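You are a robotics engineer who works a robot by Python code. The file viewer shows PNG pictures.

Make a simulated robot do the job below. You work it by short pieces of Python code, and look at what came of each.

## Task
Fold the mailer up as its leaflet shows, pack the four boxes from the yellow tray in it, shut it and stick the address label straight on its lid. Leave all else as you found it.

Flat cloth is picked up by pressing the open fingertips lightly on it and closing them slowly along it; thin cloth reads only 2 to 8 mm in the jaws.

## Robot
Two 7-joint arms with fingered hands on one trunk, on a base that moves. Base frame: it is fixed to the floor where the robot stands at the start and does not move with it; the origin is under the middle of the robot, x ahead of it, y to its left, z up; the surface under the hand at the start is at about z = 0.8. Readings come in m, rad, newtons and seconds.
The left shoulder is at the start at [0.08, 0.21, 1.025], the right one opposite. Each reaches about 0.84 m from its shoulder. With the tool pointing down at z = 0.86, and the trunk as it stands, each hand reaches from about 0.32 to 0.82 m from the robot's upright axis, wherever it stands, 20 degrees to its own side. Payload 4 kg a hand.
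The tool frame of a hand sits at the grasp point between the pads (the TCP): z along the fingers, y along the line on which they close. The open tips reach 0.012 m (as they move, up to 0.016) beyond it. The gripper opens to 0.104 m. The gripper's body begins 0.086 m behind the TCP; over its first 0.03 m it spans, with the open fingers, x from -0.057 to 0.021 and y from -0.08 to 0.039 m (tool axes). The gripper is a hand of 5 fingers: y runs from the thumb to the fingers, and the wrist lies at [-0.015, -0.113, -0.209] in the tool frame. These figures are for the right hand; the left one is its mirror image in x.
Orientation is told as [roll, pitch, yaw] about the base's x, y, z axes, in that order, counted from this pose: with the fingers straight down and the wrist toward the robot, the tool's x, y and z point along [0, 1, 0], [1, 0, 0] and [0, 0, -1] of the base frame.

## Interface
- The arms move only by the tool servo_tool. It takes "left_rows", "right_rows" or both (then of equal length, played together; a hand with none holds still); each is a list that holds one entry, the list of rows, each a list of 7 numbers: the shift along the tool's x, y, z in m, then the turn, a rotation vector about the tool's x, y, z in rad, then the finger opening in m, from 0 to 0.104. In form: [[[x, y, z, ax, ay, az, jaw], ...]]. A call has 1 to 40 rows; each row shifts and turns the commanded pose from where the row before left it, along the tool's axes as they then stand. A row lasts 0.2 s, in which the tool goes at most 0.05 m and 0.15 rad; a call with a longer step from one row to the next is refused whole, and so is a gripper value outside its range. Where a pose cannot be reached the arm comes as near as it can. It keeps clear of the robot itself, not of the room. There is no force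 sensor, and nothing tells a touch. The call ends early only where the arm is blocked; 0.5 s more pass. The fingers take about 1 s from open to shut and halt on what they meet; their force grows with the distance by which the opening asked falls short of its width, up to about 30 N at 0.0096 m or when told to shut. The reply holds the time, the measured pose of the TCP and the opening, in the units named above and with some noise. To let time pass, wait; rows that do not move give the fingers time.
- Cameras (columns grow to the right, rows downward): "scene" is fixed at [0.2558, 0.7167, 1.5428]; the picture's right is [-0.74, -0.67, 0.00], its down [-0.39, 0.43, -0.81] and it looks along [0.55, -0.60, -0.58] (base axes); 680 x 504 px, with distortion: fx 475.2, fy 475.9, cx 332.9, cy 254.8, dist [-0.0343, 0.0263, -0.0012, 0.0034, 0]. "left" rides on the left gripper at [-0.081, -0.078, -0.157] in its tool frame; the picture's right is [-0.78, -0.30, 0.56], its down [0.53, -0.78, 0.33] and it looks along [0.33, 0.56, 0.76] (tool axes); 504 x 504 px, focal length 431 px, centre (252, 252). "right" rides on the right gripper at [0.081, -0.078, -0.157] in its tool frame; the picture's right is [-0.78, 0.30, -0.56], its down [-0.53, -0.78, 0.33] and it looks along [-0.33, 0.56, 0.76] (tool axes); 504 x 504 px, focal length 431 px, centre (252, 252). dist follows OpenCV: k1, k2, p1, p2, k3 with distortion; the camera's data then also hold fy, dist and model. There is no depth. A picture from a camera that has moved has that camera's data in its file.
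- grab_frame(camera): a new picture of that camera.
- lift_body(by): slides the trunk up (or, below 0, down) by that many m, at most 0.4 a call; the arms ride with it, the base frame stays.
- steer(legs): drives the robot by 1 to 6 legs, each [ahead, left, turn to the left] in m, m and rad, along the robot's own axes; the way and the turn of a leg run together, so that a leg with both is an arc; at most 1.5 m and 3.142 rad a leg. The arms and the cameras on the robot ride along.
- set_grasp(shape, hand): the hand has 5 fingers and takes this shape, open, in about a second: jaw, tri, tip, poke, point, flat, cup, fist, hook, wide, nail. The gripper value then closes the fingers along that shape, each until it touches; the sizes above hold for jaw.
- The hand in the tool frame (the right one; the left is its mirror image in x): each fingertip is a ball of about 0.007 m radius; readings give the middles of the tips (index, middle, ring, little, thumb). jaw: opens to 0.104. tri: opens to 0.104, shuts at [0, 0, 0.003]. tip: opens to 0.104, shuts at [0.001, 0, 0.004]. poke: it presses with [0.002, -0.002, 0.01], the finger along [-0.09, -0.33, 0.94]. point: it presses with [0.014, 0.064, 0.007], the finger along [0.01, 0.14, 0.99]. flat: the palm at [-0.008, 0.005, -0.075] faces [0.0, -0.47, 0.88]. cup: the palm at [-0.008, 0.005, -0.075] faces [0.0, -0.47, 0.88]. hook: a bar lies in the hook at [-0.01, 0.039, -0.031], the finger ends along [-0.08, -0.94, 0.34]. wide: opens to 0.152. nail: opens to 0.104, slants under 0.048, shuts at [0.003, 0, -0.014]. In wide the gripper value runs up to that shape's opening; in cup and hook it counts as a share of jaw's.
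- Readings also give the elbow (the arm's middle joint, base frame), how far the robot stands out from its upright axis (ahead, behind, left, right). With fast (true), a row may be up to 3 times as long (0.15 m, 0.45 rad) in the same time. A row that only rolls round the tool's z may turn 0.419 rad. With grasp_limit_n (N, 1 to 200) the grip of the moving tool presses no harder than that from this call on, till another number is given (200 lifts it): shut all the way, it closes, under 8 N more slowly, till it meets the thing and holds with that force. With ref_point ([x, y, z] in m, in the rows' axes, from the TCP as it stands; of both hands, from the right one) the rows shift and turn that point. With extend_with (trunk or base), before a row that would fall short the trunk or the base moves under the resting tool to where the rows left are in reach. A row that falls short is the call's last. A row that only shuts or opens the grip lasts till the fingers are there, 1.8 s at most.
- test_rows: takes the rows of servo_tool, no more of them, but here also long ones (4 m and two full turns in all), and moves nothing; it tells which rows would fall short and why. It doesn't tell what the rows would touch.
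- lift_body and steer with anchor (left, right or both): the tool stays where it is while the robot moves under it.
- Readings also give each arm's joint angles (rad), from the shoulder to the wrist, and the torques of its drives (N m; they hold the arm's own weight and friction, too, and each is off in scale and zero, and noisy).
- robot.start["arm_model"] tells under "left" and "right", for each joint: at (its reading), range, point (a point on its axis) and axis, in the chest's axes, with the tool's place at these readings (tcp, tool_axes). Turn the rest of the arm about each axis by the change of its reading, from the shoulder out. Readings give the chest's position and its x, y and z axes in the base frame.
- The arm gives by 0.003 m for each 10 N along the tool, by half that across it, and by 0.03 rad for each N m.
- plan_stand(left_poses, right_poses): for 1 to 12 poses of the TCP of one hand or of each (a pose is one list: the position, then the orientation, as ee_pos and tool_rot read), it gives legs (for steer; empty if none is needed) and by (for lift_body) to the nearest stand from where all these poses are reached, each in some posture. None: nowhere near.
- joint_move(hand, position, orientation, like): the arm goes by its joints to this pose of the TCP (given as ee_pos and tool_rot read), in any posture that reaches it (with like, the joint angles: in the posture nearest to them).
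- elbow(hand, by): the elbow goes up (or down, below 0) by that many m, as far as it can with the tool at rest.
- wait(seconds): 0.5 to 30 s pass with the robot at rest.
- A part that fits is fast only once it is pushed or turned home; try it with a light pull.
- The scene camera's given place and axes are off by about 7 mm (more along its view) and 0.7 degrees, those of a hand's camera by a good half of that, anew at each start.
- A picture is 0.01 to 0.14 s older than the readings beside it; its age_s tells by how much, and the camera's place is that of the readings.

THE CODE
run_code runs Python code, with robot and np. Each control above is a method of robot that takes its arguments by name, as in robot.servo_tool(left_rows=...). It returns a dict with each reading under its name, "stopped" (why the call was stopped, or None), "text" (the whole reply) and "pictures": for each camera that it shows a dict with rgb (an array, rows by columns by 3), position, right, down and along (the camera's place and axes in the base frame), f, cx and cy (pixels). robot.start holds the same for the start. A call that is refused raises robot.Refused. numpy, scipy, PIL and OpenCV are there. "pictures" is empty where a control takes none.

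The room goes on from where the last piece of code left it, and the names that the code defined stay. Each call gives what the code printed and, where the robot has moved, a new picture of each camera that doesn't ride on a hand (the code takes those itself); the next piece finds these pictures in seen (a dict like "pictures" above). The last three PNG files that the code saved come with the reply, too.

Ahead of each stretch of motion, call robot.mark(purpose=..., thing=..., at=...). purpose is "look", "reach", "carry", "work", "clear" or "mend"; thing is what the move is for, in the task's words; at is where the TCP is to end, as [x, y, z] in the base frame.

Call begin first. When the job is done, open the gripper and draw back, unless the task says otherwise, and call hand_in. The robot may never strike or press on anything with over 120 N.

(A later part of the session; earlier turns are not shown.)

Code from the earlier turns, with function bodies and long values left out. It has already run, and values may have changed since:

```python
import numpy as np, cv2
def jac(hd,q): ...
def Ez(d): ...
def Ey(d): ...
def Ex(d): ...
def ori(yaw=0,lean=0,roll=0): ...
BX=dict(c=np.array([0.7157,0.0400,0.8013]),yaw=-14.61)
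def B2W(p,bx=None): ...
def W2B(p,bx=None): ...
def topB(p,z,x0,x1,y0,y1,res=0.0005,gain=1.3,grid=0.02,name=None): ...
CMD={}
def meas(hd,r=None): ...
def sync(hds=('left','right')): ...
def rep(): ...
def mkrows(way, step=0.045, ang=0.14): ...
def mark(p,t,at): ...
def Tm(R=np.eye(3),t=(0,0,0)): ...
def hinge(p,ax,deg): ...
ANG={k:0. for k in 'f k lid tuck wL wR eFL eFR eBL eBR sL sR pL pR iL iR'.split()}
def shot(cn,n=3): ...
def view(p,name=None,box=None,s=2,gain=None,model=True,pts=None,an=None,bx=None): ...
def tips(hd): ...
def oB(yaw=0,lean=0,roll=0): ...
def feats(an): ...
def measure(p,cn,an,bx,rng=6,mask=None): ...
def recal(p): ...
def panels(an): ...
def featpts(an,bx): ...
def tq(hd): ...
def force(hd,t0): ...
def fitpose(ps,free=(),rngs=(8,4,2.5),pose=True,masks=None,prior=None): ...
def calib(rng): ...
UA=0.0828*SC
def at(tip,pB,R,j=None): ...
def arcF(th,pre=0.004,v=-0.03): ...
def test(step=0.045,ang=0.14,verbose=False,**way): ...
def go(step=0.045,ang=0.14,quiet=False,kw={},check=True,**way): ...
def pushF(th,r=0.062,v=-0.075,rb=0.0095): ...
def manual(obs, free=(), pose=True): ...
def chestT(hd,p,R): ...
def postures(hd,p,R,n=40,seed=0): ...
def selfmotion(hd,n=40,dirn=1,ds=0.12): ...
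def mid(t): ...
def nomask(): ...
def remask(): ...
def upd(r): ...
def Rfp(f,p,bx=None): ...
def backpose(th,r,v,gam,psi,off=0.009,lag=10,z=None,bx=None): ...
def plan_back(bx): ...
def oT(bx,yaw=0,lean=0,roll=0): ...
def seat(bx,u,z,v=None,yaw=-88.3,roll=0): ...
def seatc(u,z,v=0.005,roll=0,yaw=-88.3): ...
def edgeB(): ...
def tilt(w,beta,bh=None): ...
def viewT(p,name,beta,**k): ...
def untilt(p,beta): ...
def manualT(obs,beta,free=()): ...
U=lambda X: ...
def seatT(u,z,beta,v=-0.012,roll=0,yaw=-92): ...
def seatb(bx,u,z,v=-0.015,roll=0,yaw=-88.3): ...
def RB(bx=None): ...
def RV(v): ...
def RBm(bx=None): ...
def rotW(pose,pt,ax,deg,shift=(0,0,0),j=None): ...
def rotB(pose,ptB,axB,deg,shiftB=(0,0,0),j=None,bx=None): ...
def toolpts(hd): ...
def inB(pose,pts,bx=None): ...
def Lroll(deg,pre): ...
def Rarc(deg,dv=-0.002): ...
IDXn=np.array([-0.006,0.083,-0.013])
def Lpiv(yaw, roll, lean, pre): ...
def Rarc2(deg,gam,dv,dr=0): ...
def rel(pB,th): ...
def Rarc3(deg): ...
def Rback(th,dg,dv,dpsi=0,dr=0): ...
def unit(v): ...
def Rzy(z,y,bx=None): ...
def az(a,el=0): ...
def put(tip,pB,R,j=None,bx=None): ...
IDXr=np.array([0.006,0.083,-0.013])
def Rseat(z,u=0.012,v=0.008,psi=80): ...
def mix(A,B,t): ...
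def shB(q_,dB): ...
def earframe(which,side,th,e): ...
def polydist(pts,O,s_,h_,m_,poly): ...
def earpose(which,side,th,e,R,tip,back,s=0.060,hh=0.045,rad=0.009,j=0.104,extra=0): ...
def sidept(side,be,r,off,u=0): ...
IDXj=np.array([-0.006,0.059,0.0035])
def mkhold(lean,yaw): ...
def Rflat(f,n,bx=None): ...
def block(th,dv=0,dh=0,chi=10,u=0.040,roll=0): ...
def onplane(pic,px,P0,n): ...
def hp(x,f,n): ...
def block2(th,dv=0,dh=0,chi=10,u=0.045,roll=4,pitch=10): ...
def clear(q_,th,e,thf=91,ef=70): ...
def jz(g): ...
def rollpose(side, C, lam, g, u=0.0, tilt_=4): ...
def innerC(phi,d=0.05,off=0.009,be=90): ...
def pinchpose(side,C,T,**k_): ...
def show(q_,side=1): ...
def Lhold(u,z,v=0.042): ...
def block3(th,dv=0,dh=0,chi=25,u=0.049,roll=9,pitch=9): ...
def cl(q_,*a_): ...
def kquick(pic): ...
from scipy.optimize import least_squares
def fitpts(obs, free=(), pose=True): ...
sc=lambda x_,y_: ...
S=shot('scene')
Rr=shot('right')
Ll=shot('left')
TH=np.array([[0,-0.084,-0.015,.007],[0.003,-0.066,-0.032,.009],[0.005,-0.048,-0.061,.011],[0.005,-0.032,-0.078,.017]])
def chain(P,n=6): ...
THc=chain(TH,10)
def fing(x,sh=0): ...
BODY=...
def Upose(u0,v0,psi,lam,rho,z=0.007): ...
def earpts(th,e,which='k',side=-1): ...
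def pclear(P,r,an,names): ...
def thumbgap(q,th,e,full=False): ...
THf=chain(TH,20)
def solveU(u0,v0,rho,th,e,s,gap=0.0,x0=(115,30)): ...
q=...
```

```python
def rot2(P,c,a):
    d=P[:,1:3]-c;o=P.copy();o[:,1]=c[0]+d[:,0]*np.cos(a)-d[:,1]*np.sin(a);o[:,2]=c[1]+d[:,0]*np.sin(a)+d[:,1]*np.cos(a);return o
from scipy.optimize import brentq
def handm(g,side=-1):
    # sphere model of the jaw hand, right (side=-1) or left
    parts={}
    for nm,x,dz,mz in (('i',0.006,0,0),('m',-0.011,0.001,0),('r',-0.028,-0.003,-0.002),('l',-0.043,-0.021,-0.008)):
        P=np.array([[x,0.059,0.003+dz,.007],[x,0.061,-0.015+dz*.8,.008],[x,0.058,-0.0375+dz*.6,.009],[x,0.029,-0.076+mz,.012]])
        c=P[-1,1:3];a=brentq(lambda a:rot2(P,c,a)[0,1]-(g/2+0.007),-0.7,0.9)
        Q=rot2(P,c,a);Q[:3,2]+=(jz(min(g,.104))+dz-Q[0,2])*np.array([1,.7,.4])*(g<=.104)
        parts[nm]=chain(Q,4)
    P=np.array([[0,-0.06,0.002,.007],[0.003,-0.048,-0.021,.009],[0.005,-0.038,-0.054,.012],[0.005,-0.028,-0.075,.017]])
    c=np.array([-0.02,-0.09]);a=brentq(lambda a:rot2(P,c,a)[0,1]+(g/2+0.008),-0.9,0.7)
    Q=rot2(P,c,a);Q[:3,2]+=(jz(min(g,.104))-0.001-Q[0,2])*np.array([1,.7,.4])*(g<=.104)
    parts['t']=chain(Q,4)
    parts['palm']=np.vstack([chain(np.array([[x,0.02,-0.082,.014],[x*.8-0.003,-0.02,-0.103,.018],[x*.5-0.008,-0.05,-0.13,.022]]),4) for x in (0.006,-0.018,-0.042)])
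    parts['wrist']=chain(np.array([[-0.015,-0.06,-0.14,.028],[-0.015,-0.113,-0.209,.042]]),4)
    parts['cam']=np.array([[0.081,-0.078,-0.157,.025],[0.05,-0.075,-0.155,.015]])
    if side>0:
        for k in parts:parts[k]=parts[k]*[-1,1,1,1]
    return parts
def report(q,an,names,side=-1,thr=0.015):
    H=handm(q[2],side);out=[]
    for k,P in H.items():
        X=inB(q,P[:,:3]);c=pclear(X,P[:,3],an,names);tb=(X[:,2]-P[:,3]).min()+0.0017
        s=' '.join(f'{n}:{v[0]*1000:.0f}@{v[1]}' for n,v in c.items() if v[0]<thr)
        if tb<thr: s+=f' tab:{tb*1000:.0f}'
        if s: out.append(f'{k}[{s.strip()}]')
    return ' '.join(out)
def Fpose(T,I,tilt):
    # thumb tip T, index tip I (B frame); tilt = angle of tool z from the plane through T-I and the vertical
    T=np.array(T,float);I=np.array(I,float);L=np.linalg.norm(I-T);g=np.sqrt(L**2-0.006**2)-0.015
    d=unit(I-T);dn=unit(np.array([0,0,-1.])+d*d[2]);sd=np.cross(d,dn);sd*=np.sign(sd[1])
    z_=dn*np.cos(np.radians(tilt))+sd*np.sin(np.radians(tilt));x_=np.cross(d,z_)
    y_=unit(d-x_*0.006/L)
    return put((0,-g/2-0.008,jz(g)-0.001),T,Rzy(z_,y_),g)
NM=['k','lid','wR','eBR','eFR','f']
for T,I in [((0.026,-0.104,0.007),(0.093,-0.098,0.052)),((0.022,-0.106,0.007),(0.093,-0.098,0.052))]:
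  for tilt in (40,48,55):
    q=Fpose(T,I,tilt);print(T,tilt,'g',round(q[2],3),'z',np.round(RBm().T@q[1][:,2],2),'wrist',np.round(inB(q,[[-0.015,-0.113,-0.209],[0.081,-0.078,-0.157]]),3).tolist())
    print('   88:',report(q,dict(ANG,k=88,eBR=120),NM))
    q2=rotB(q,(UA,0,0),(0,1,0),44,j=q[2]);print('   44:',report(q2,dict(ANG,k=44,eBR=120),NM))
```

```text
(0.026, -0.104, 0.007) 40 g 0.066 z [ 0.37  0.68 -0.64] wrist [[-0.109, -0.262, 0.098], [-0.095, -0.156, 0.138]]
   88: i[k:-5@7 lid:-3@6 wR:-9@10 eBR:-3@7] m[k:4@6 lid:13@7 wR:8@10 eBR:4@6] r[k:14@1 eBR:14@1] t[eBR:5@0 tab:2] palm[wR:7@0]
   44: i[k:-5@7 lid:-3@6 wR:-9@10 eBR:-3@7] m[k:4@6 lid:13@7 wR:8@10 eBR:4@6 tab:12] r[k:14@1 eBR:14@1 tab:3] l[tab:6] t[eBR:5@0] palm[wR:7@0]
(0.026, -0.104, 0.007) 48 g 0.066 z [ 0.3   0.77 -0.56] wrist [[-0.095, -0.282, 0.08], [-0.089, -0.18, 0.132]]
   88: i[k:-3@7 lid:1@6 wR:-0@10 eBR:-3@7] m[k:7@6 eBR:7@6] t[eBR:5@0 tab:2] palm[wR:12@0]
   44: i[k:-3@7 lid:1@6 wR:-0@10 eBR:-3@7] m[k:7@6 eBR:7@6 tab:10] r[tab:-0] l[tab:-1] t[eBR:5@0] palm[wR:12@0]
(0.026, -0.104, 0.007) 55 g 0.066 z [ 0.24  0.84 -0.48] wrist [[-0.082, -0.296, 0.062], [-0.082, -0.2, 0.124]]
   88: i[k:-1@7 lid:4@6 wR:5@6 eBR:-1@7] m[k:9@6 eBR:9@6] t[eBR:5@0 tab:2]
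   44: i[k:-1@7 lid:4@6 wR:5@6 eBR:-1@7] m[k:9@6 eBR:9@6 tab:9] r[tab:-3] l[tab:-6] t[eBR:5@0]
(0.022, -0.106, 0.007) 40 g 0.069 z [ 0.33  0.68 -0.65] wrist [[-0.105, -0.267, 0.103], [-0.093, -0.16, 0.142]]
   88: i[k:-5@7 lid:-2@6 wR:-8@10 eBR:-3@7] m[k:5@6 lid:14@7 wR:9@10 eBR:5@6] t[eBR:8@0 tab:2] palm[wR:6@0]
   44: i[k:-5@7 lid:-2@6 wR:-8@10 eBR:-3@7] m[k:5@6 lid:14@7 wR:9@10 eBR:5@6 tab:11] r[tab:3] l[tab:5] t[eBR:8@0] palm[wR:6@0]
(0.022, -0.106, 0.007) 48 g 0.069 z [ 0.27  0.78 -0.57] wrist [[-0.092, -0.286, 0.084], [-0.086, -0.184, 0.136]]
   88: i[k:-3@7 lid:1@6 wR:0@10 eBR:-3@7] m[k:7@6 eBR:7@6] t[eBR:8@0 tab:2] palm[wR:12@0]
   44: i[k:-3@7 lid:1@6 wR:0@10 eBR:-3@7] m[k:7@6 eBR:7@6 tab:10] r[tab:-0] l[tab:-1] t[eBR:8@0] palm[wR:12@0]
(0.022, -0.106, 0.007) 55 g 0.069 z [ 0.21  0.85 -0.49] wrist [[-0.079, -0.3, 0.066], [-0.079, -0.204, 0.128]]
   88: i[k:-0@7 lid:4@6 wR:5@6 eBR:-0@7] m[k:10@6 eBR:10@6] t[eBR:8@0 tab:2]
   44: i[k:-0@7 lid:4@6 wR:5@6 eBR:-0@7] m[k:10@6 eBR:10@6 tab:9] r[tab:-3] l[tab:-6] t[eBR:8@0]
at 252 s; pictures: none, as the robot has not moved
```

```python
for T,I in [((0.026,-0.108,0.007),(0.0925,-0.092,0.045)),((0.026,-0.108,0.007),(0.0925,-0.085,0.042)),((0.026,-0.112,0.007),(0.0925,-0.085,0.048)),((0.02,-0.112,0.007),(0.0925,-0.092,0.048)),((0.02,-0.112,0.007),(0.0925,-0.10,0.05)),((0.02,-0.112,0.007),(0.0925,-0.092,0.056))]:
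  for tilt in (44,52):
    q=Fpose(T,I,tilt);print(T,I,tilt,'g',round(q[2],3),'z',np.round(RBm().T@q[1][:,2],2),'wrist',np.round(inB(q,[[-0.015,-0.113,-0.209],[0.081,-0.078,-0.157]]),3).tolist())
    print('   88:',report(q,dict(ANG,k=88,eBR=110),NM))
    q2=rotB(q,(UA,0,0),(0,1,0),44,j=q[2]);print('   44:',report(q2,dict(ANG,k=44,eBR=110),['eFR']))
```

```text
(0.026, -0.108, 0.007) (0.0925, -0.092, 0.045) 44 g 0.063 z [ 0.18  0.76 -0.63] wrist [[-0.071, -0.292, 0.101], [-0.072, -0.186, 0.145]]
   88: i[k:-3@9 lid:2@8 wR:0@10 eBR:-2@9] m[k:9@7 eBR:9@7] t[eBR:-2@0 tab:2] palm[wR:4@0]
   44: m[tab:6] r[tab:-5] l[tab:-6]
(0.026, -0.108, 0.007) (0.0925, -0.092, 0.045) 52 g 0.063 z [ 0.11  0.84 -0.54] wrist [[-0.055, -0.308, 0.08], [-0.062, -0.208, 0.137]]
   88: i[k:2@9 lid:7@8 wR:7@9 eBR:2@9] m[k:11@0 eBR:12@7] t[eBR:-2@0 tab:2] palm[wR:14@0]
   44: m[tab:5] r[tab:-8] l[tab:-12]
(0.026, -0.108, 0.007) (0.0925, -0.085, 0.042) 44 g 0.063 z [ 0.08  0.76 -0.64] wrist [[-0.048, -0.299, 0.107], [-0.058, -0.193, 0.15]]
   88: i[k:-2@9 lid:1@9 wR:1@9 eBR:-1@9] m[k:9@9 eBR:9@9] t[eBR:-2@0 tab:2] palm[wR:1@0]
   44: m[tab:3] r[tab:-8] l[tab:-11]
(0.026, -0.108, 0.007) (0.0925, -0.085, 0.042) 52 g 0.063 z [ 0.    0.83 -0.55] wrist [[-0.032, -0.314, 0.086], [-0.046, -0.215, 0.142]]
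   88: i[k:2@0 lid:7@9 wR:7@9 eBR:2@9] m[k:11@0 eBR:13@9] r[tab:13] l[tab:12] t[eBR:-2@0 tab:2] palm[wR:12@0]
   44: m[tab:2] r[tab:-11] l[tab:-16] palm[tab:11]
(0.026, -0.112, 0.007) (0.0925, -0.085, 0.048) 44 g 0.067 z [ 0.07  0.78 -0.62] wrist [[-0.041, -0.308, 0.1], [-0.059, -0.204, 0.144]]
   88: i[k:-1@9 lid:1@9 wR:1@9 eBR:0@9] m[k:9@9 eBR:9@9] t[eBR:2@0 tab:2] palm[wR:2@0]
   44: m[tab:7] r[tab:-5] l[tab:-9]
(0.026, -0.112, 0.007) (0.0925, -0.085, 0.048) 52 g 0.067 z [-0.01  0.85 -0.53] wrist [[-0.023, -0.321, 0.079], [-0.046, -0.224, 0.136]]
   88: i[k:2@9 lid:6@9 wR:6@9 eBR:2@9] m[k:12@0 eBR:13@9] t[eBR:2@0 tab:2] palm[wR:13@0]
   44: m[tab:6] r[tab:-8] l[tab:-14] palm[tab:11]
(0.02, -0.112, 0.007) (0.0925, -0.092, 0.048) 44 g 0.07 z [ 0.15  0.76 -0.63] wrist [[-0.066, -0.298, 0.103], [-0.071, -0.192, 0.147]]
   88: i[k:-2@9 lid:1@8 wR:0@11 eBR:0@9] m[k:9@7 eBR:9@7] t[eBR:4@0 tab:2] palm[wR:5@0]
   44: m[tab:7] r[tab:-3] l[tab:-5]
(0.02, -0.112, 0.007) (0.0925, -0.092, 0.048) 52 g 0.07 z [ 0.07  0.84 -0.54] wrist [[-0.05, -0.314, 0.082], [-0.061, -0.214, 0.139]]
   88: i[k:2@9 lid:5@7 wR:6@7 eBR:2@9] m[k:11@0 eBR:12@7] t[eBR:4@0 tab:2]
   44: m[tab:7] r[tab:-6] l[tab:-11]
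(0.02, -0.112, 0.007) (0.0925, -0.1, 0.05) 44 g 0.07 z [ 0.24  0.74 -0.62] wrist [[-0.088, -0.289, 0.099], [-0.083, -0.183, 0.143]]
   88: i[k:-2@7 lid:2@6 wR:0@10 eBR:-2@7] m[k:8@5 eBR:8@5] t[eBR:4@0 tab:2] palm[wR:10@0]
   44: m[tab:9] r[tab:-1] l[tab:-1]
(0.02, -0.112, 0.007) (0.0925, -0.1, 0.05) 52 g 0.07 z [ 0.18  0.83 -0.53] wrist [[-0.074, -0.305, 0.079], [-0.075, -0.206, 0.135]]
   88: i[k:1@7 lid:6@6 wR:7@6 eBR:1@7] m[k:10@5 eBR:10@5] t[eBR:4@0 tab:2]
   44: m[tab:8] r[tab:-3] l[tab:-7]
(0.02, -0.112, 0.007) (0.0925, -0.092, 0.056) 44 g 0.075 z [ 0.19  0.77 -0.6 ] wrist [[-0.071, -0.3, 0.093], [-0.08, -0.195, 0.138]]
   88: i[k:-1@7 lid:-2@7 wR:-3@11 eBR:2@7] m[k:7@7 lid:12@7 wR:12@10 eBR:7@7] t[eBR:4@0 tab:2] palm[wR:5@0]
   44: m[tab:13] r[tab:2] l[tab:0]
(0.02, -0.112, 0.007) (0.0925, -0.092, 0.056) 52 g 0.075 z [ 0.11  0.85 -0.52] wrist [[-0.054, -0.314, 0.073], [-0.069, -0.216, 0.131]]
   88: i[k:1@7 lid:2@7 wR:2@7 eBR:2@8] m[k:10@7 eBR:10@7] t[eBR:4@0 tab:2] palm[wR:14@0]
   44: m[tab:12] r[tab:-1] l[tab:-6]
at 252 s; pictures: none, as the robot has not moved
```

```python
FT,FI,Ftilt=(0.022,-0.108,0.007),(0.0925,-0.095,0.046),50
def Fseq(th,extra=15,open_=0.0,sh=(0,0,0),press=0.0):
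    q=Fpose(FT,FI,Ftilt);g=q[2]
    q=rotB(q,(0.086,-0.123,0.062),(0,1,0),extra,j=g)
    q=(q[0]+q[1][:,1]*open_/2,q[1],g+open_)
    q=rotB(q,(UA,0,0),(0,1,0),88-th,j=q[2])
    return shB(q,np.array(sh)+[0,0,-press])
for th,ex,op in [(44,15,0.012),(44,22,0.012),(44,22,0),(66,18,0),(88,12,0),(88,0,0)]:
    q=Fseq(th,ex,op);print(th,ex,op,report(q,dict(ANG,k=th,eBR=115),NM),'thumb',np.round(inB(q,[[0,-q[2]/2-0.008,jz(q[2])]]),3),'wrist',np.round(inB(q,[[-0.015,-0.113,-0.209]]),3))
print(np.round(RBm().T@CMD['right'][1],2)); print(np.round(RBm().T@Fseq(44,20,0.012)[1],2)); print(np.round(RBm().T@CMD['left'][1],2))
Rdn=Rzy((0,0,-1),(0,-1,0))
def Lp(u,v,z,g=0.07,R=None): return put((0,0,jz(g)),(u,v,z),Rdn if R is None else R,g)
r0=tuple(CMD['right']);l0=tuple(CMD['left'])
r1=shB(r0,(-0.005,0,0.06));r2=shB(r0,(-0.03,-0.05,0.16))
l1=shB(l0,(0,0.028,0.02));l2=Lp(0.02,0.27,0.165,0.05)
A1=Fseq(44,20,0.012);A0=shB(A1,(0,-0.075,0.008))
r3=shB(mix(r2,A0,0.7),(-0.03,-0.06,0.07));r3=(r3[0],r3[1],A1[2])
print(np.round([W2B(q[0]) for q in (r2,r3,A0,A1)],3))
print(test(right=[r1,r2,r3,A0,A1,Fseq(66,18),Fseq(88,12),Fseq(88,0,press=0.01)],verbose=True))
print(test(left=[l1,l2,Lp(0.008,0.12,0.165),Lp(0.006,0.0,0.10),Lp(0.006,-0.008,-0.004)],verbose=True))
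```

```text
44 15 0.012 i[k:9@9 lid:14@7 wR:13@11 eBR:9@9] m[k:14@0 tab:3] r[tab:-7] l[tab:-10] t[eBR:11@0] palm[wR:11@0] thumb [[ 0.048 -0.108  0.068]] wrist [[ 0.073 -0.298  0.186]]
44 22 0.012 i[k:8@0 eBR:10@9] m[k:10@0 tab:4] r[k:13@0 eBR:14@0 tab:-5] l[tab:-8] t[eBR:13@0] palm[wR:12@1] thumb [[ 0.052 -0.108  0.078]] wrist [[ 0.091 -0.298  0.192]]
44 22 0 i[k:-4@0 lid:8@7 wR:9@9 eBR:3@7] m[k:-2@0 eBR:4@5 tab:12] r[k:1@0 eBR:3@1 tab:2] l[k:13@0 eBR:13@0 tab:-1] t[eBR:12@0] palm[wR:10@0] thumb [[ 0.051 -0.107  0.077]] wrist [[ 0.087 -0.299  0.196]]
66 18 0 i[k:-3@0 lid:8@7 wR:8@9 eBR:3@7] m[k:0@0 eBR:6@5] r[k:4@0 eBR:6@1 tab:8] l[tab:5] t[eBR:11@0] palm[wR:10@0] thumb [[ 0.024 -0.107  0.054]] wrist [[ 0.005 -0.299  0.176]]
88 12 0 i[k:-1@0 lid:7@7 wR:7@9 eBR:2@8] m[k:4@0 eBR:7@6] r[k:8@0 eBR:10@1 tab:14] l[tab:13] t[eBR:9@0] palm[wR:10@0] thumb [[ 0.012 -0.107  0.021]] wrist [[-0.063 -0.299  0.119]]
88 0 0 i[k:1@8 lid:5@7 wR:5@9 eBR:1@8] m[k:10@6 eBR:10@6] t[eBR:5@0 tab:2] palm[wR:13@0] thumb [[ 0.022 -0.107  0.006]] wrist [[-0.071 -0.299  0.087]]
[[-0.91  0.4   0.07]
 [ 0.35  0.67  0.66]
 [ 0.22  0.63 -0.75]]
[[ 0.45  0.78 -0.44]
 [ 0.58  0.12  0.81]
 [ 0.68 -0.62 -0.39]]
[[ 0.99  0.08  0.08]
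 [ 0.09 -0.99 -0.14]
 [ 0.07  0.15 -0.99]]
[[ 0.011 -0.026  0.153]
 [ 0.036 -0.195  0.155]
 [ 0.09  -0.182  0.056]
 [ 0.09  -0.107  0.048]]
29 rows: every row is in reach
True
15 rows: every row is in reach
True
at 252 s; pictures: scene
```

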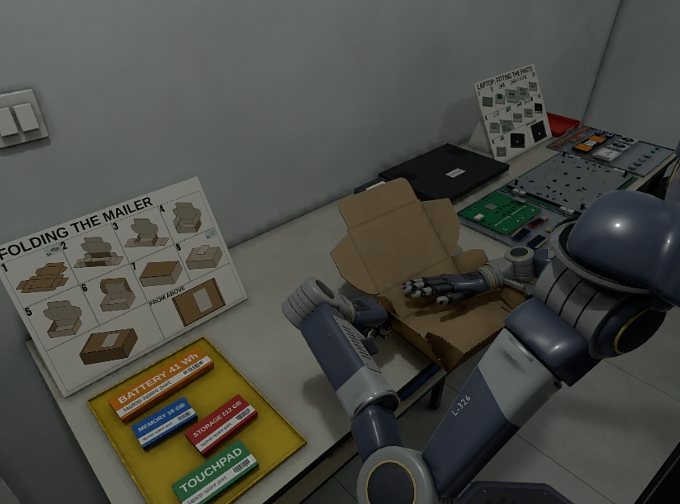

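```python
def Fs(th,extra,steep,dw,dv,dn,press=0.0):
    q=Fseq(th,extra);t_=np.radians(th);w_=np.array([np.cos(t_),0,np.sin(t_)]);n_=np.array([-np.sin(t_),0,np.cos(t_)])
    I=inB(q,[[0.006,q[2]/2+0.007,jz(q[2])]])[0]
    q=rotB(q,I,n_,steep,j=q[2])
    return shB(q,w_*dw+np.array([0,dv,-press])-n_*dn)
for a in [(44,20,10,0.006,-0.012,0.006),(44,20,6,0.012,-0.016,0.007),(44,24,8,0.010,-0.016,0.008),(44,20,0,0.018,-0.016,0.007),(44,14,10,0.010,-0.016,0.006)]:
    q=Fs(*a);print(a,report(q,dict(ANG,k=44,eBR=104),NM),'thumb',np.round(inB(q,[[0,-q[2]/2-0.008,jz(q[2])]]),3),'idx',np.round(inB(q,[[0.006,q[2]/2+0.007,jz(q[2])]]),3))
    o,ds,dh,nn=earframe('k',-1,44,104);T=inB(q,[[0,-q[2]/2-0.008,jz(q[2])]])[0]-o;print('    thumb s,h,n',np.round([T@ds,T@dh,T@nn],3))
```

```text
(44, 20, 10, 0.006, -0.012, 0.006) i[k:2@0 lid:11@5 wR:12@5 eBR:8@5] m[k:5@0 eBR:6@0 tab:12] r[k:11@0 eBR:11@0 tab:4] l[tab:4] t[eBR:9@0] palm[wR:8@1] thumb [[ 0.06  -0.122  0.076]] idx [[ 0.124 -0.106  0.028]]
    thumb s,h,n [0.068 0.037 0.016]
(44, 20, 6, 0.012, -0.016, 0.007) i[k:3@0 lid:11@3 wR:12@3 eBR:8@2] m[k:6@0 eBR:6@0] r[k:13@0 eBR:13@0 tab:6] l[tab:5] t[eBR:12@0] thumb [[ 0.064 -0.125  0.079]] idx [[ 0.129 -0.11   0.032]]
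    thumb s,h,n [0.066 0.042 0.018]
(44, 24, 8, 0.01, -0.016, 0.008) i[k:3@0 lid:12@3 wR:13@3 eBR:8@2] m[k:5@0 eBR:5@0 tab:15] r[k:12@0 eBR:12@0 tab:7] l[tab:6] t[wR:14@12 eBR:12@0] palm[wR:14@2] thumb [[ 0.067 -0.124  0.083]] idx [[ 0.128 -0.11   0.03 ]]
    thumb s,h,n [0.067 0.046 0.018]
(44, 20, 0, 0.018, -0.016, 0.007) i[k:3@0 lid:8@2 wR:9@2 eBR:7@2] m[k:6@0 eBR:7@0] r[k:12@0 eBR:12@0 tab:9] l[tab:6] t[eBR:11@0] thumb [[ 0.068 -0.123  0.082]] idx [[ 0.134 -0.11   0.036]]
    thumb s,h,n [0.067 0.047 0.017]
(44, 14, 10, 0.01, -0.016, 0.006) i[k:4@0 lid:11@4 wR:12@4 eBR:8@3] m[k:9@0 eBR:9@0 tab:13] r[tab:4] l[tab:4] t[eBR:14@0] palm[wR:10@1] thumb [[ 0.06  -0.127  0.071]] idx [[ 0.129 -0.11   0.03 ]]
    thumb s,h,n [0.063 0.034 0.02 ]
at 252 s; pictures: none, as the robot has not moved
```

```python
A1=Fs(44,20,4,0.014,-0.014,0.008);A0=shB(A1,(0,-0.065,0.008))
r3=shB(mix(r2,A0,0.7),(-0.03,-0.06,0.07));r3=(r3[0],r3[1],A1[2])
Lpl=Lp(0.006,-0.008,-0.005)
mark('mend','mailer base and back wall',Lpl[0])
go(right=[r1,r2],left=[l1,l2])
upd(robot.set_grasp(shape='jaw',hand='right'));CMD['right'][2]=0.104
S=shot('scene');view(S,'s.png',box=(240,130,600,504),s=3,gain=1.2)
Rr=shot('right');view(Rr,'r.png',s=2)
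Ll=shot('left');view(Ll,'l.png',s=2)
```

```text
left B [0.0181 0.2685 0.1721] err mm [-1.9 -1.5 -0.4] rot [-0.1 -0.3 -0.1] gap 0.0493 q [ 1.13  1.18 -1.27  1.68  1.8  -1.63 -1.12]
right B [ 0.013  -0.0272  0.1546] err mm [ 1.8 -1.2  1.6] rot [-0.2  0.2 -0.1] gap 0.0001 q [ 1.54  0.99 -1.95  2.    2.14 -0.6  -1.11]
t 253.8 stopped None base [0.1973, 0.0248, -0.103] chest [0.2036, 0.026, 1.2026]
at 255 s; pictures: scene, s.png, r.png, l.png
```

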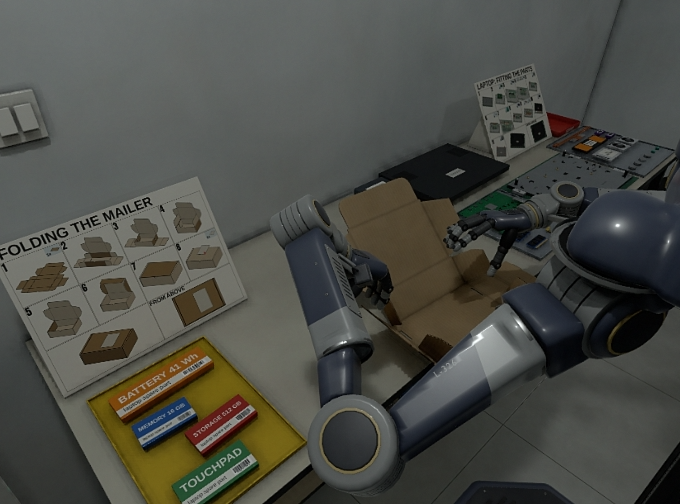

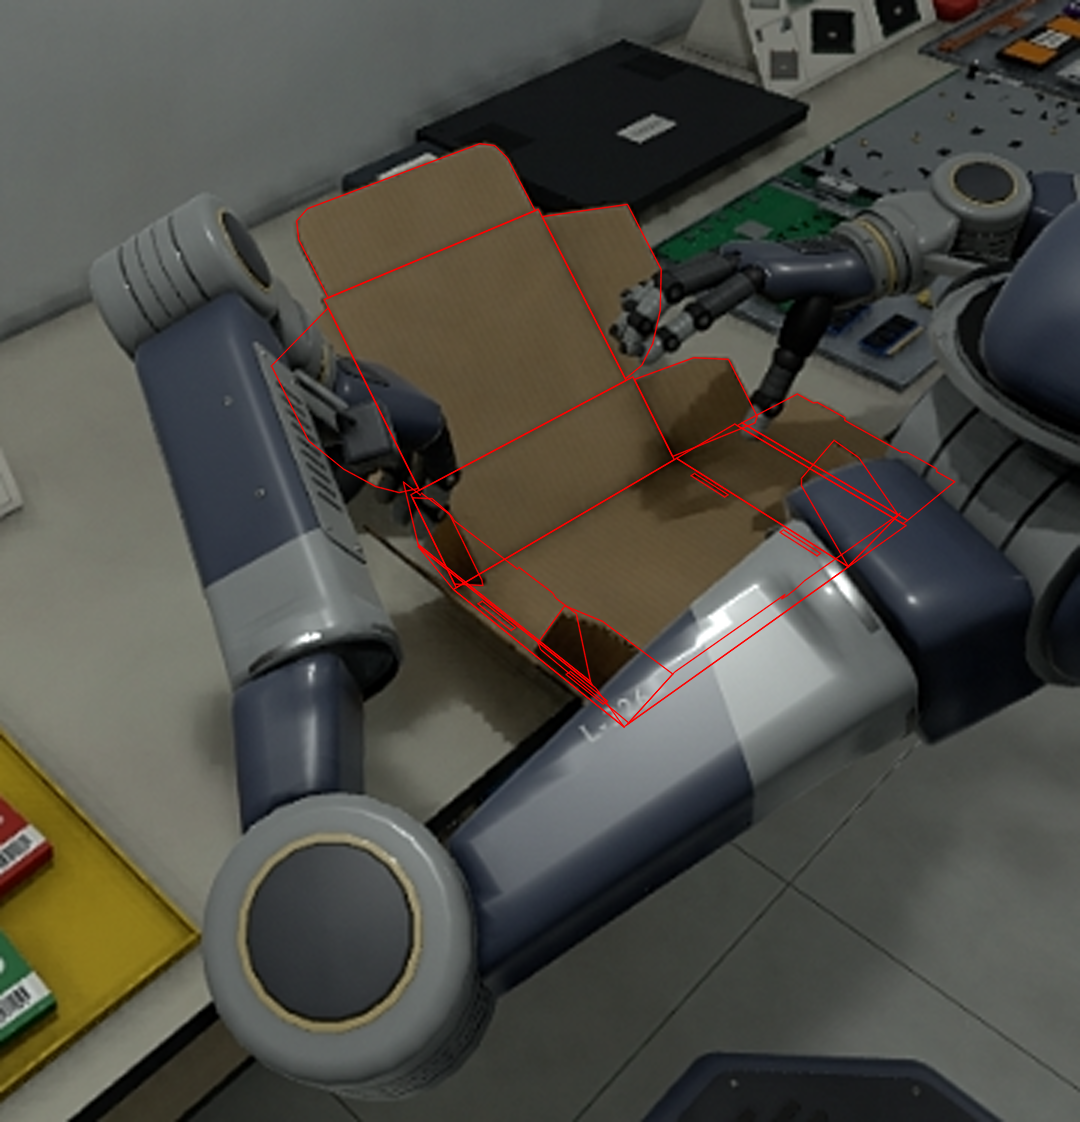

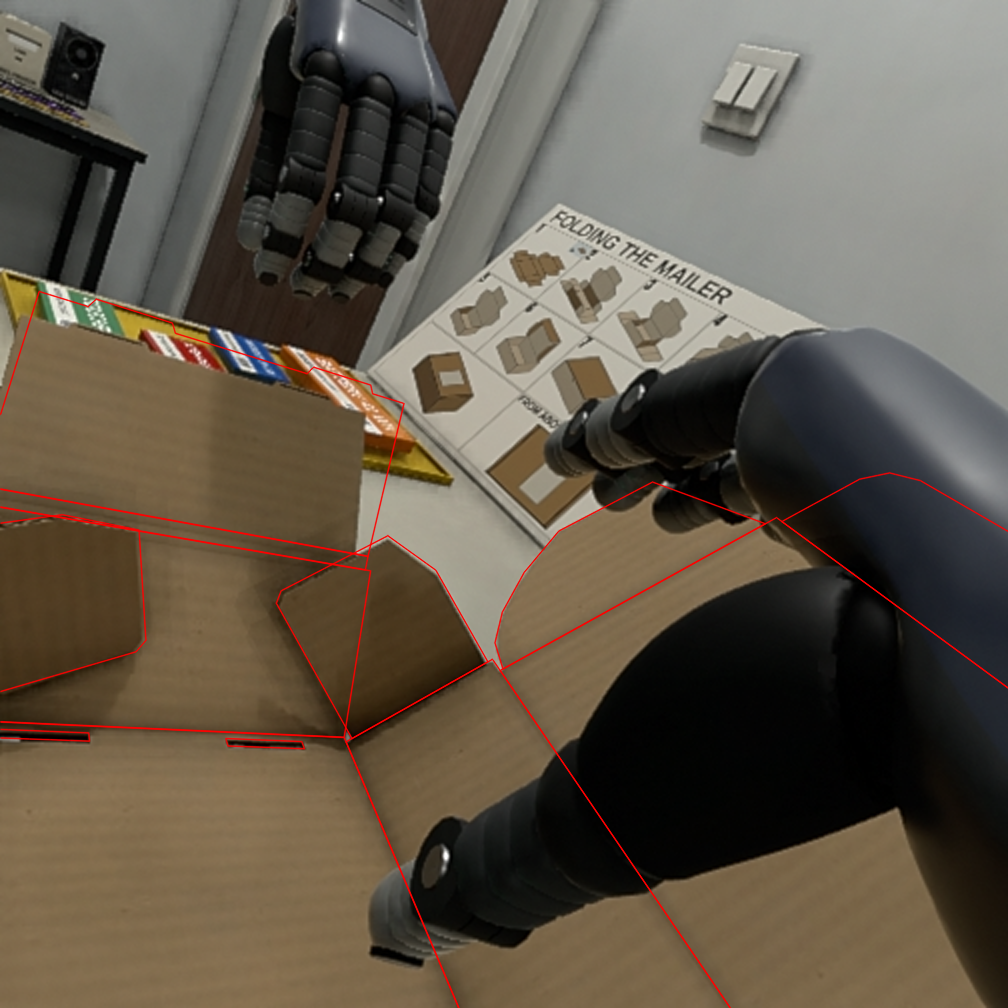

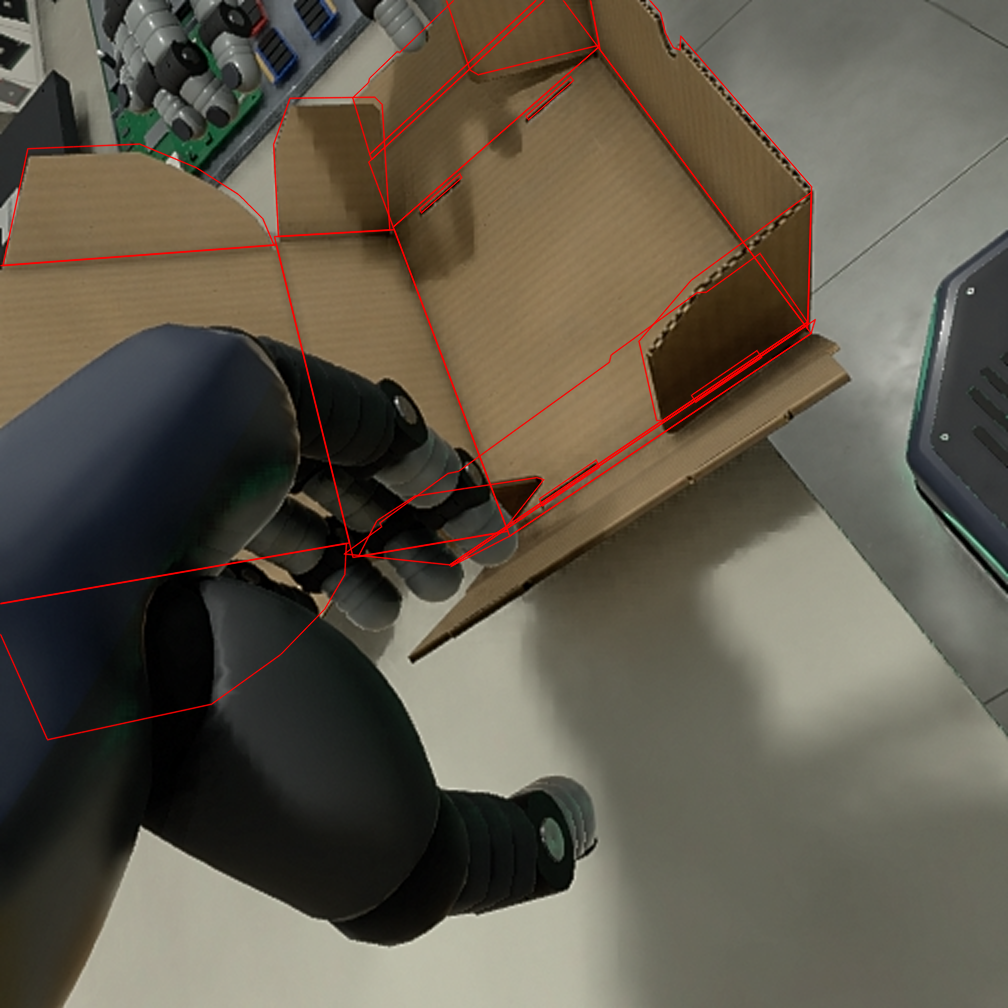

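```python
ANG.update(sL=48,pL=0,iL=0)
fitpose([S,Rr,Ll],free=('sL','f','k','eBR','eFL','eBL','wR'),rngs=(6,3,2.5))
ALL=['k','lid','tuck','wR','wL','eBR','eFR','eBL','eFL','f','sL','iL','sR','iR']
def sweep(way,side=-1,an=None,n=4,thr=0.012,names=None):
    for i in range(len(way)-1):
        for t in np.linspace(0,1,n+1)[1:]:
            q=mix(way[i],way[i+1],t);q=(q[0],q[1],way[i][2]*(1-t)+way[i+1][2]*t)
            s=report(q,an or ANG,names or ALL,side,thr)
            if s: print(i,round(t,2),s)
A1=Fs(44,20,4,0.014,-0.014,0.008);A0=shB(A1,(0,-0.065,0.008))
r3=shB(mix(r2,A0,0.6),(-0.02,-0.08,0.07));r3=(r3[0],r3[1],A1[2])
r3b=shB(A0,(-0.005,-0.03,0.025))
print('right');sweep([tuple(CMD['right']),r3,r3b,A0])
lw=[Lp(0.008,0.13,0.15,0.06),Lp(0.006,0.02,0.10),Lp(0.006,-0.008,-0.005)]
print('left');sweep([tuple(CMD['left'])]+lw,1)
```

```text
fit [277, 139, 274] {'c': array([ 0.5625, -0.0543,  0.8022]), 'yaw': np.float64(-10.386886204060579)} {'sL': 49.9, 'f': 72.3, 'k': 43.8, 'eBR': 77.7, 'eFL': 71.6, 'eBL': 69.5, 'wR': 33.4} rms 0.95
right
left
2 1.0 i[tab:-10] m[tab:-11] r[tab:-7] l[tab:11] t[tab:-9]
at 255 s; pictures: none, as the robot has not moved
```

```python
go(right=[r3,r3b,A0],left=lw,step=[0.045,0.045,0.03])
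print(tq('left'));print(tips('left'))
S=shot('scene');view(S,'s.png',box=(240,130,600,504),s=3,gain=1.2)
Rr=shot('right');view(Rr,'r.png',s=2)
Ll=shot('left');view(Ll,'l.png',s=2)
```

```text
left B [ 0.0051 -0.0109  0.0111] err mm [-0.9 -2.9  9.2] rot [-0.5 -0.4  0. ] gap 0.0688 q [ 0.48  0.88 -1.6   1.59  1.25 -1.01 -0.65]
right B [ 0.1014 -0.1889  0.0666] err mm [-0.  -1.4  2. ] rot [0.  0.5 0.1] gap 0.0643 q [ 1.16  1.36 -1.99  1.26  2.36 -1.    0.28]
t 259.5 stopped None base [0.1974, 0.0249, -0.103] chest [0.2016, 0.0262, 1.2044]
[-0.72  3.51 -3.29 -0.99 -0.72 -0.69 -0.19]
[[ 0.5518 -0.1057  0.8092]
 [ 0.5684 -0.1074  0.81  ]
 [ 0.5851 -0.113   0.814 ]
 [ 0.6    -0.1127  0.826 ]
 [ 0.5741 -0.0225  0.8099]]
at 259 s; pictures: scene, s.png, r.png, l.png
```

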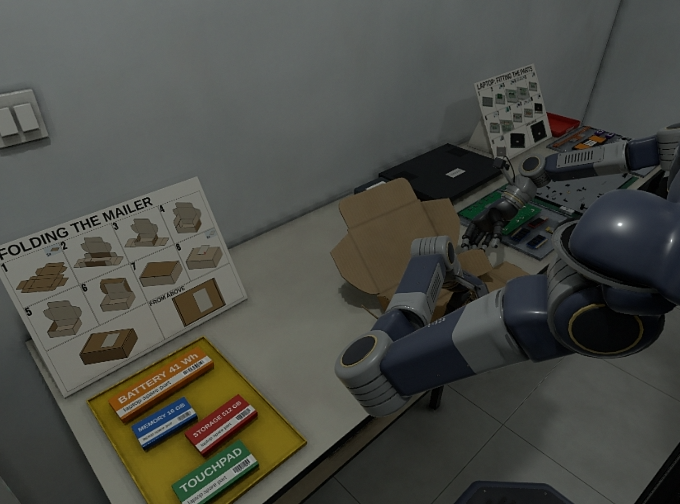

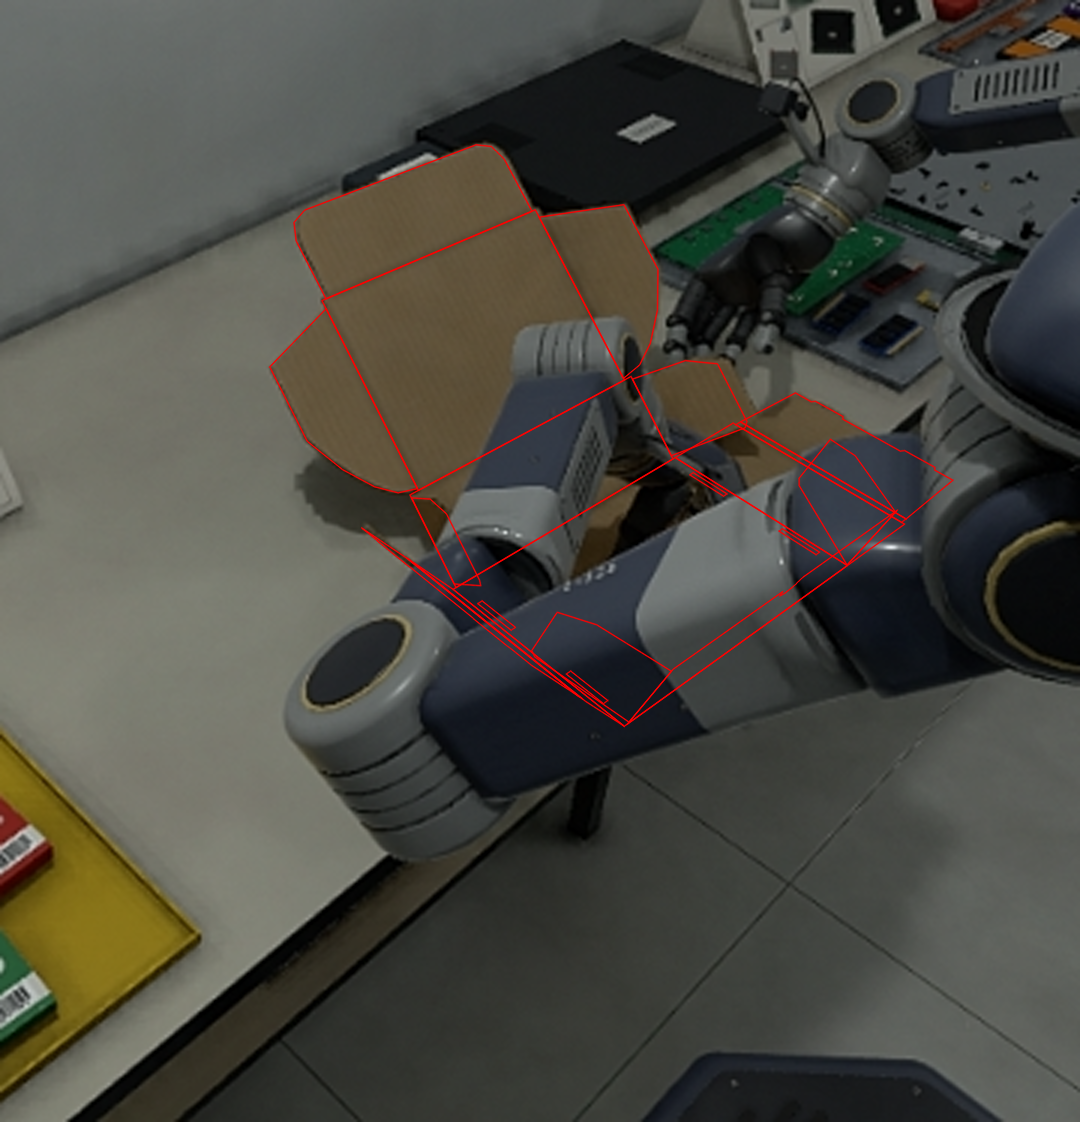

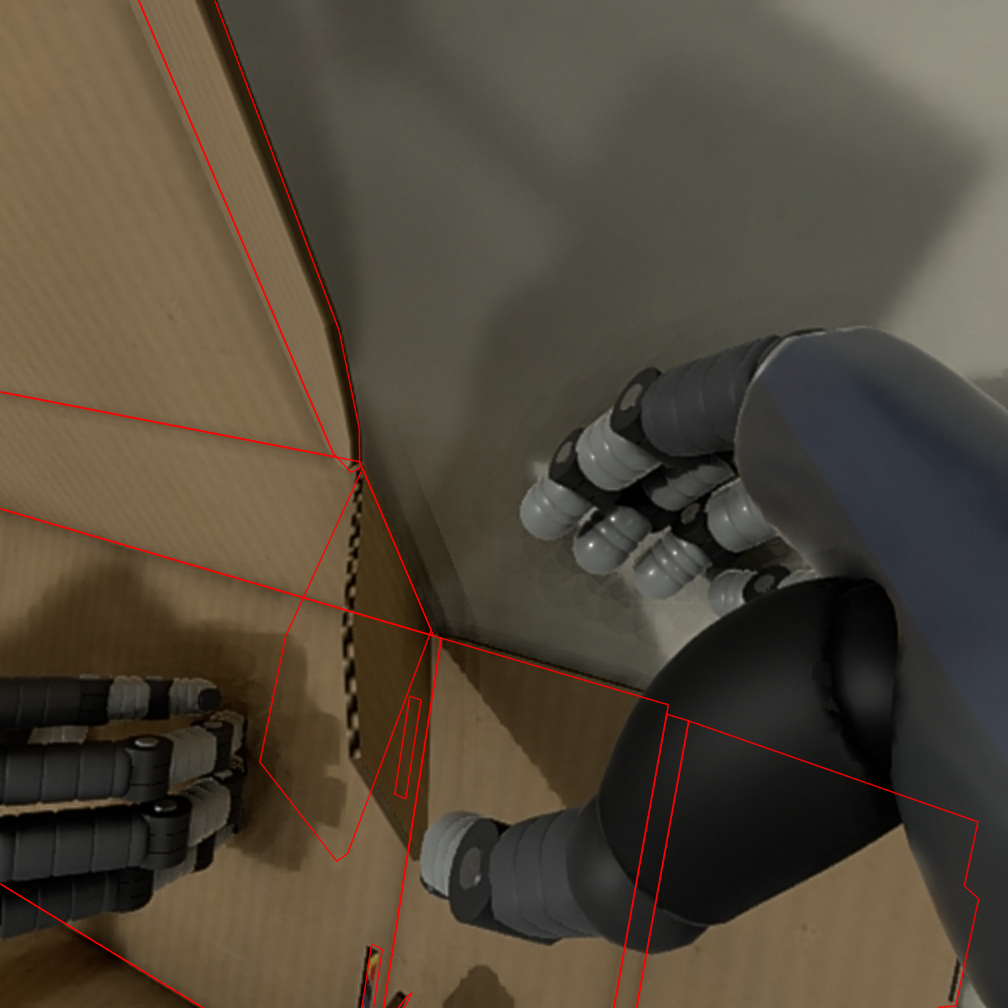

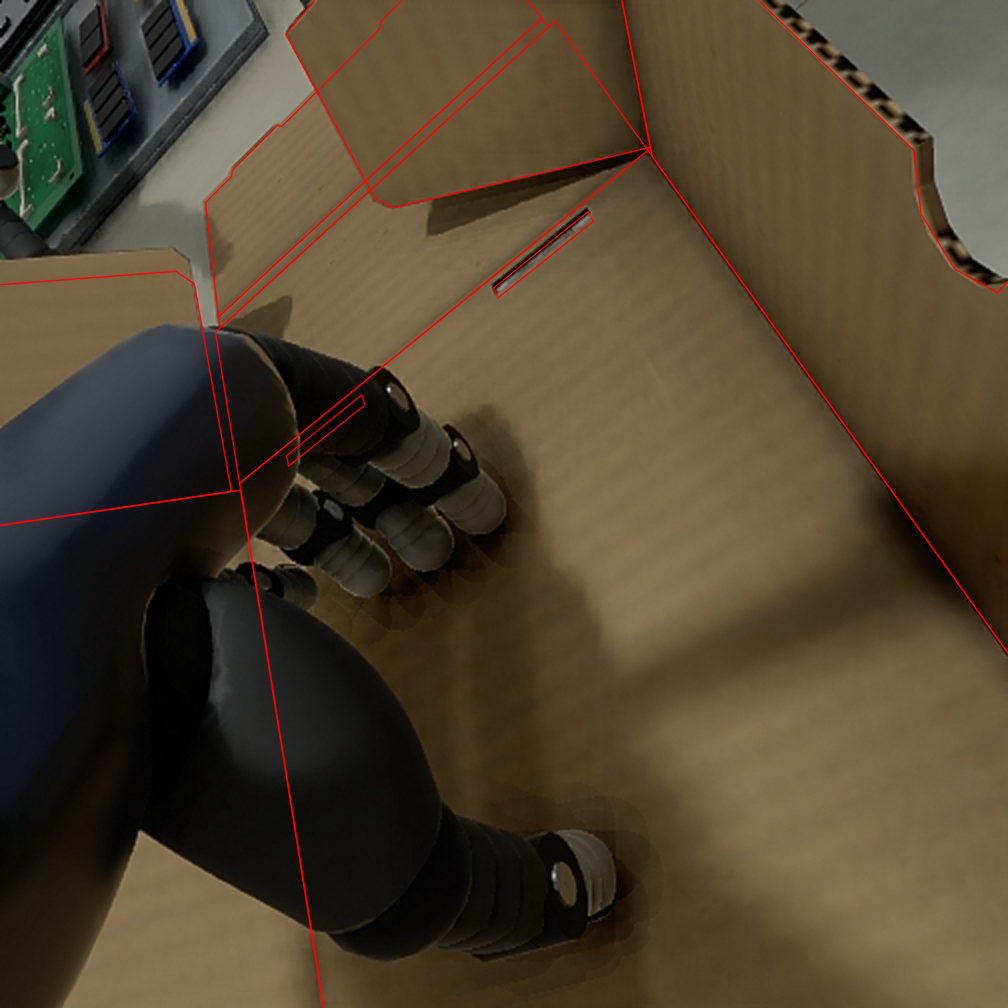

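```python
ANG.update(eBR=63)
def dg(q,d): return (q[0]-q[1][:,1]*d/2,q[1],q[2]+d)
A1=dg(Fs(44,20,4,0.014,-0.014,0.008),-0.015)
A0b=shB(A1,(0,-0.045,0.003))
A2=dg(Fs(52,18,3,0.010,-0.010,0.0),-0.008)
A3=dg(Fs(66,16,2,0.005,-0.005,0.0),-0.004)
A4=Fs(78,13,0,0.002,-0.002,0.0)
A5=Fs(86,8,0,0.0,0.0,0.0)
for q,th in ((A0b,44),(A1,44),(A2,52),(A3,66),(A4,78),(A5,86)):
    print(th,report(q,dict(ANG,k=th,eBR=63 if q is A0b else 105),NM),np.round(inB(q,[[0,-q[2]/2-0.008,jz(q[2])]]),3))
mark('work','back wall',A5[0])
go(right=[A0b,A1,A2,A3,A4,A5],step=0.02,ang=0.09)
S=shot('scene');Rr=shot('right');Ll=shot('left')
ANG.update(k=86,eBR=108,eBL=85)
view(S,'s.png',box=(240,130,600,504),s=3,gain=1.2);view(Rr,'r.png',s=2);view(Ll,'l.png',s=2)
```

```text
44 r[tab:9] l[tab:7] t[eBR:6@0] [[ 0.078 -0.165  0.073]]
44 i[k:4@0 lid:12@3 wR:12@3 eBR:10@2] m[k:7@0 eBR:8@0] r[k:12@0 eBR:12@0 tab:6] l[tab:4] t[wR:12@12 eBR:5@0] [[ 0.078 -0.12   0.07 ]]
52 i[k:-3@0 lid:6@5 wR:7@5 eBR:4@5] m[k:0@0 eBR:4@2] r[k:5@0 eBR:5@0 tab:12] l[tab:10] t[eBR:5@0] palm[wR:11@1] [[ 0.053 -0.117  0.071]]
66 i[k:-2@0 lid:6@6 wR:7@6 eBR:3@6] m[k:1@0 eBR:6@3] r[k:5@0 eBR:5@0 tab:13] l[tab:11] t[eBR:1@0] palm[wR:9@0] [[ 0.03  -0.112  0.055]]
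78 i[k:-2@0 lid:7@7 wR:8@7 eBR:2@7] m[k:3@0 eBR:7@5] r[k:7@0 eBR:8@0 tab:13] l[tab:12] t[eBR:-1@0] palm[wR:10@0] [[ 0.017 -0.109  0.036]]
86 i[k:-0@0 lid:6@7 wR:6@10 eBR:2@8] m[k:6@0 eBR:8@6] r[k:11@0 eBR:12@1 tab:15] l[tab:14] t[eBR:-4@0 tab:13] palm[wR:10@0] [[ 0.016 -0.107  0.018]]
left B [ 0.0053 -0.0124  0.011 ] err mm [-0.7 -4.4  9.1] rot [-0.5 -0.4  0. ] gap 0.0684 q [ 0.48  0.89 -1.61  1.58  1.25 -1.   -0.64]
right B [ 0.0553 -0.1086  0.0368] err mm [ 0.7 -0.5  3.5] rot [ 0.1  0.5 -0.5] gap 0.0654 q [ 1.87  0.77 -2.16  1.68  2.13 -0.52 -0.7 ]
t 263.4 stopped None base [0.1974, 0.0248, -0.103] chest [0.2012, 0.0257, 1.2042]
at 263 s; pictures: scene, s.png, r.png, l.png
```

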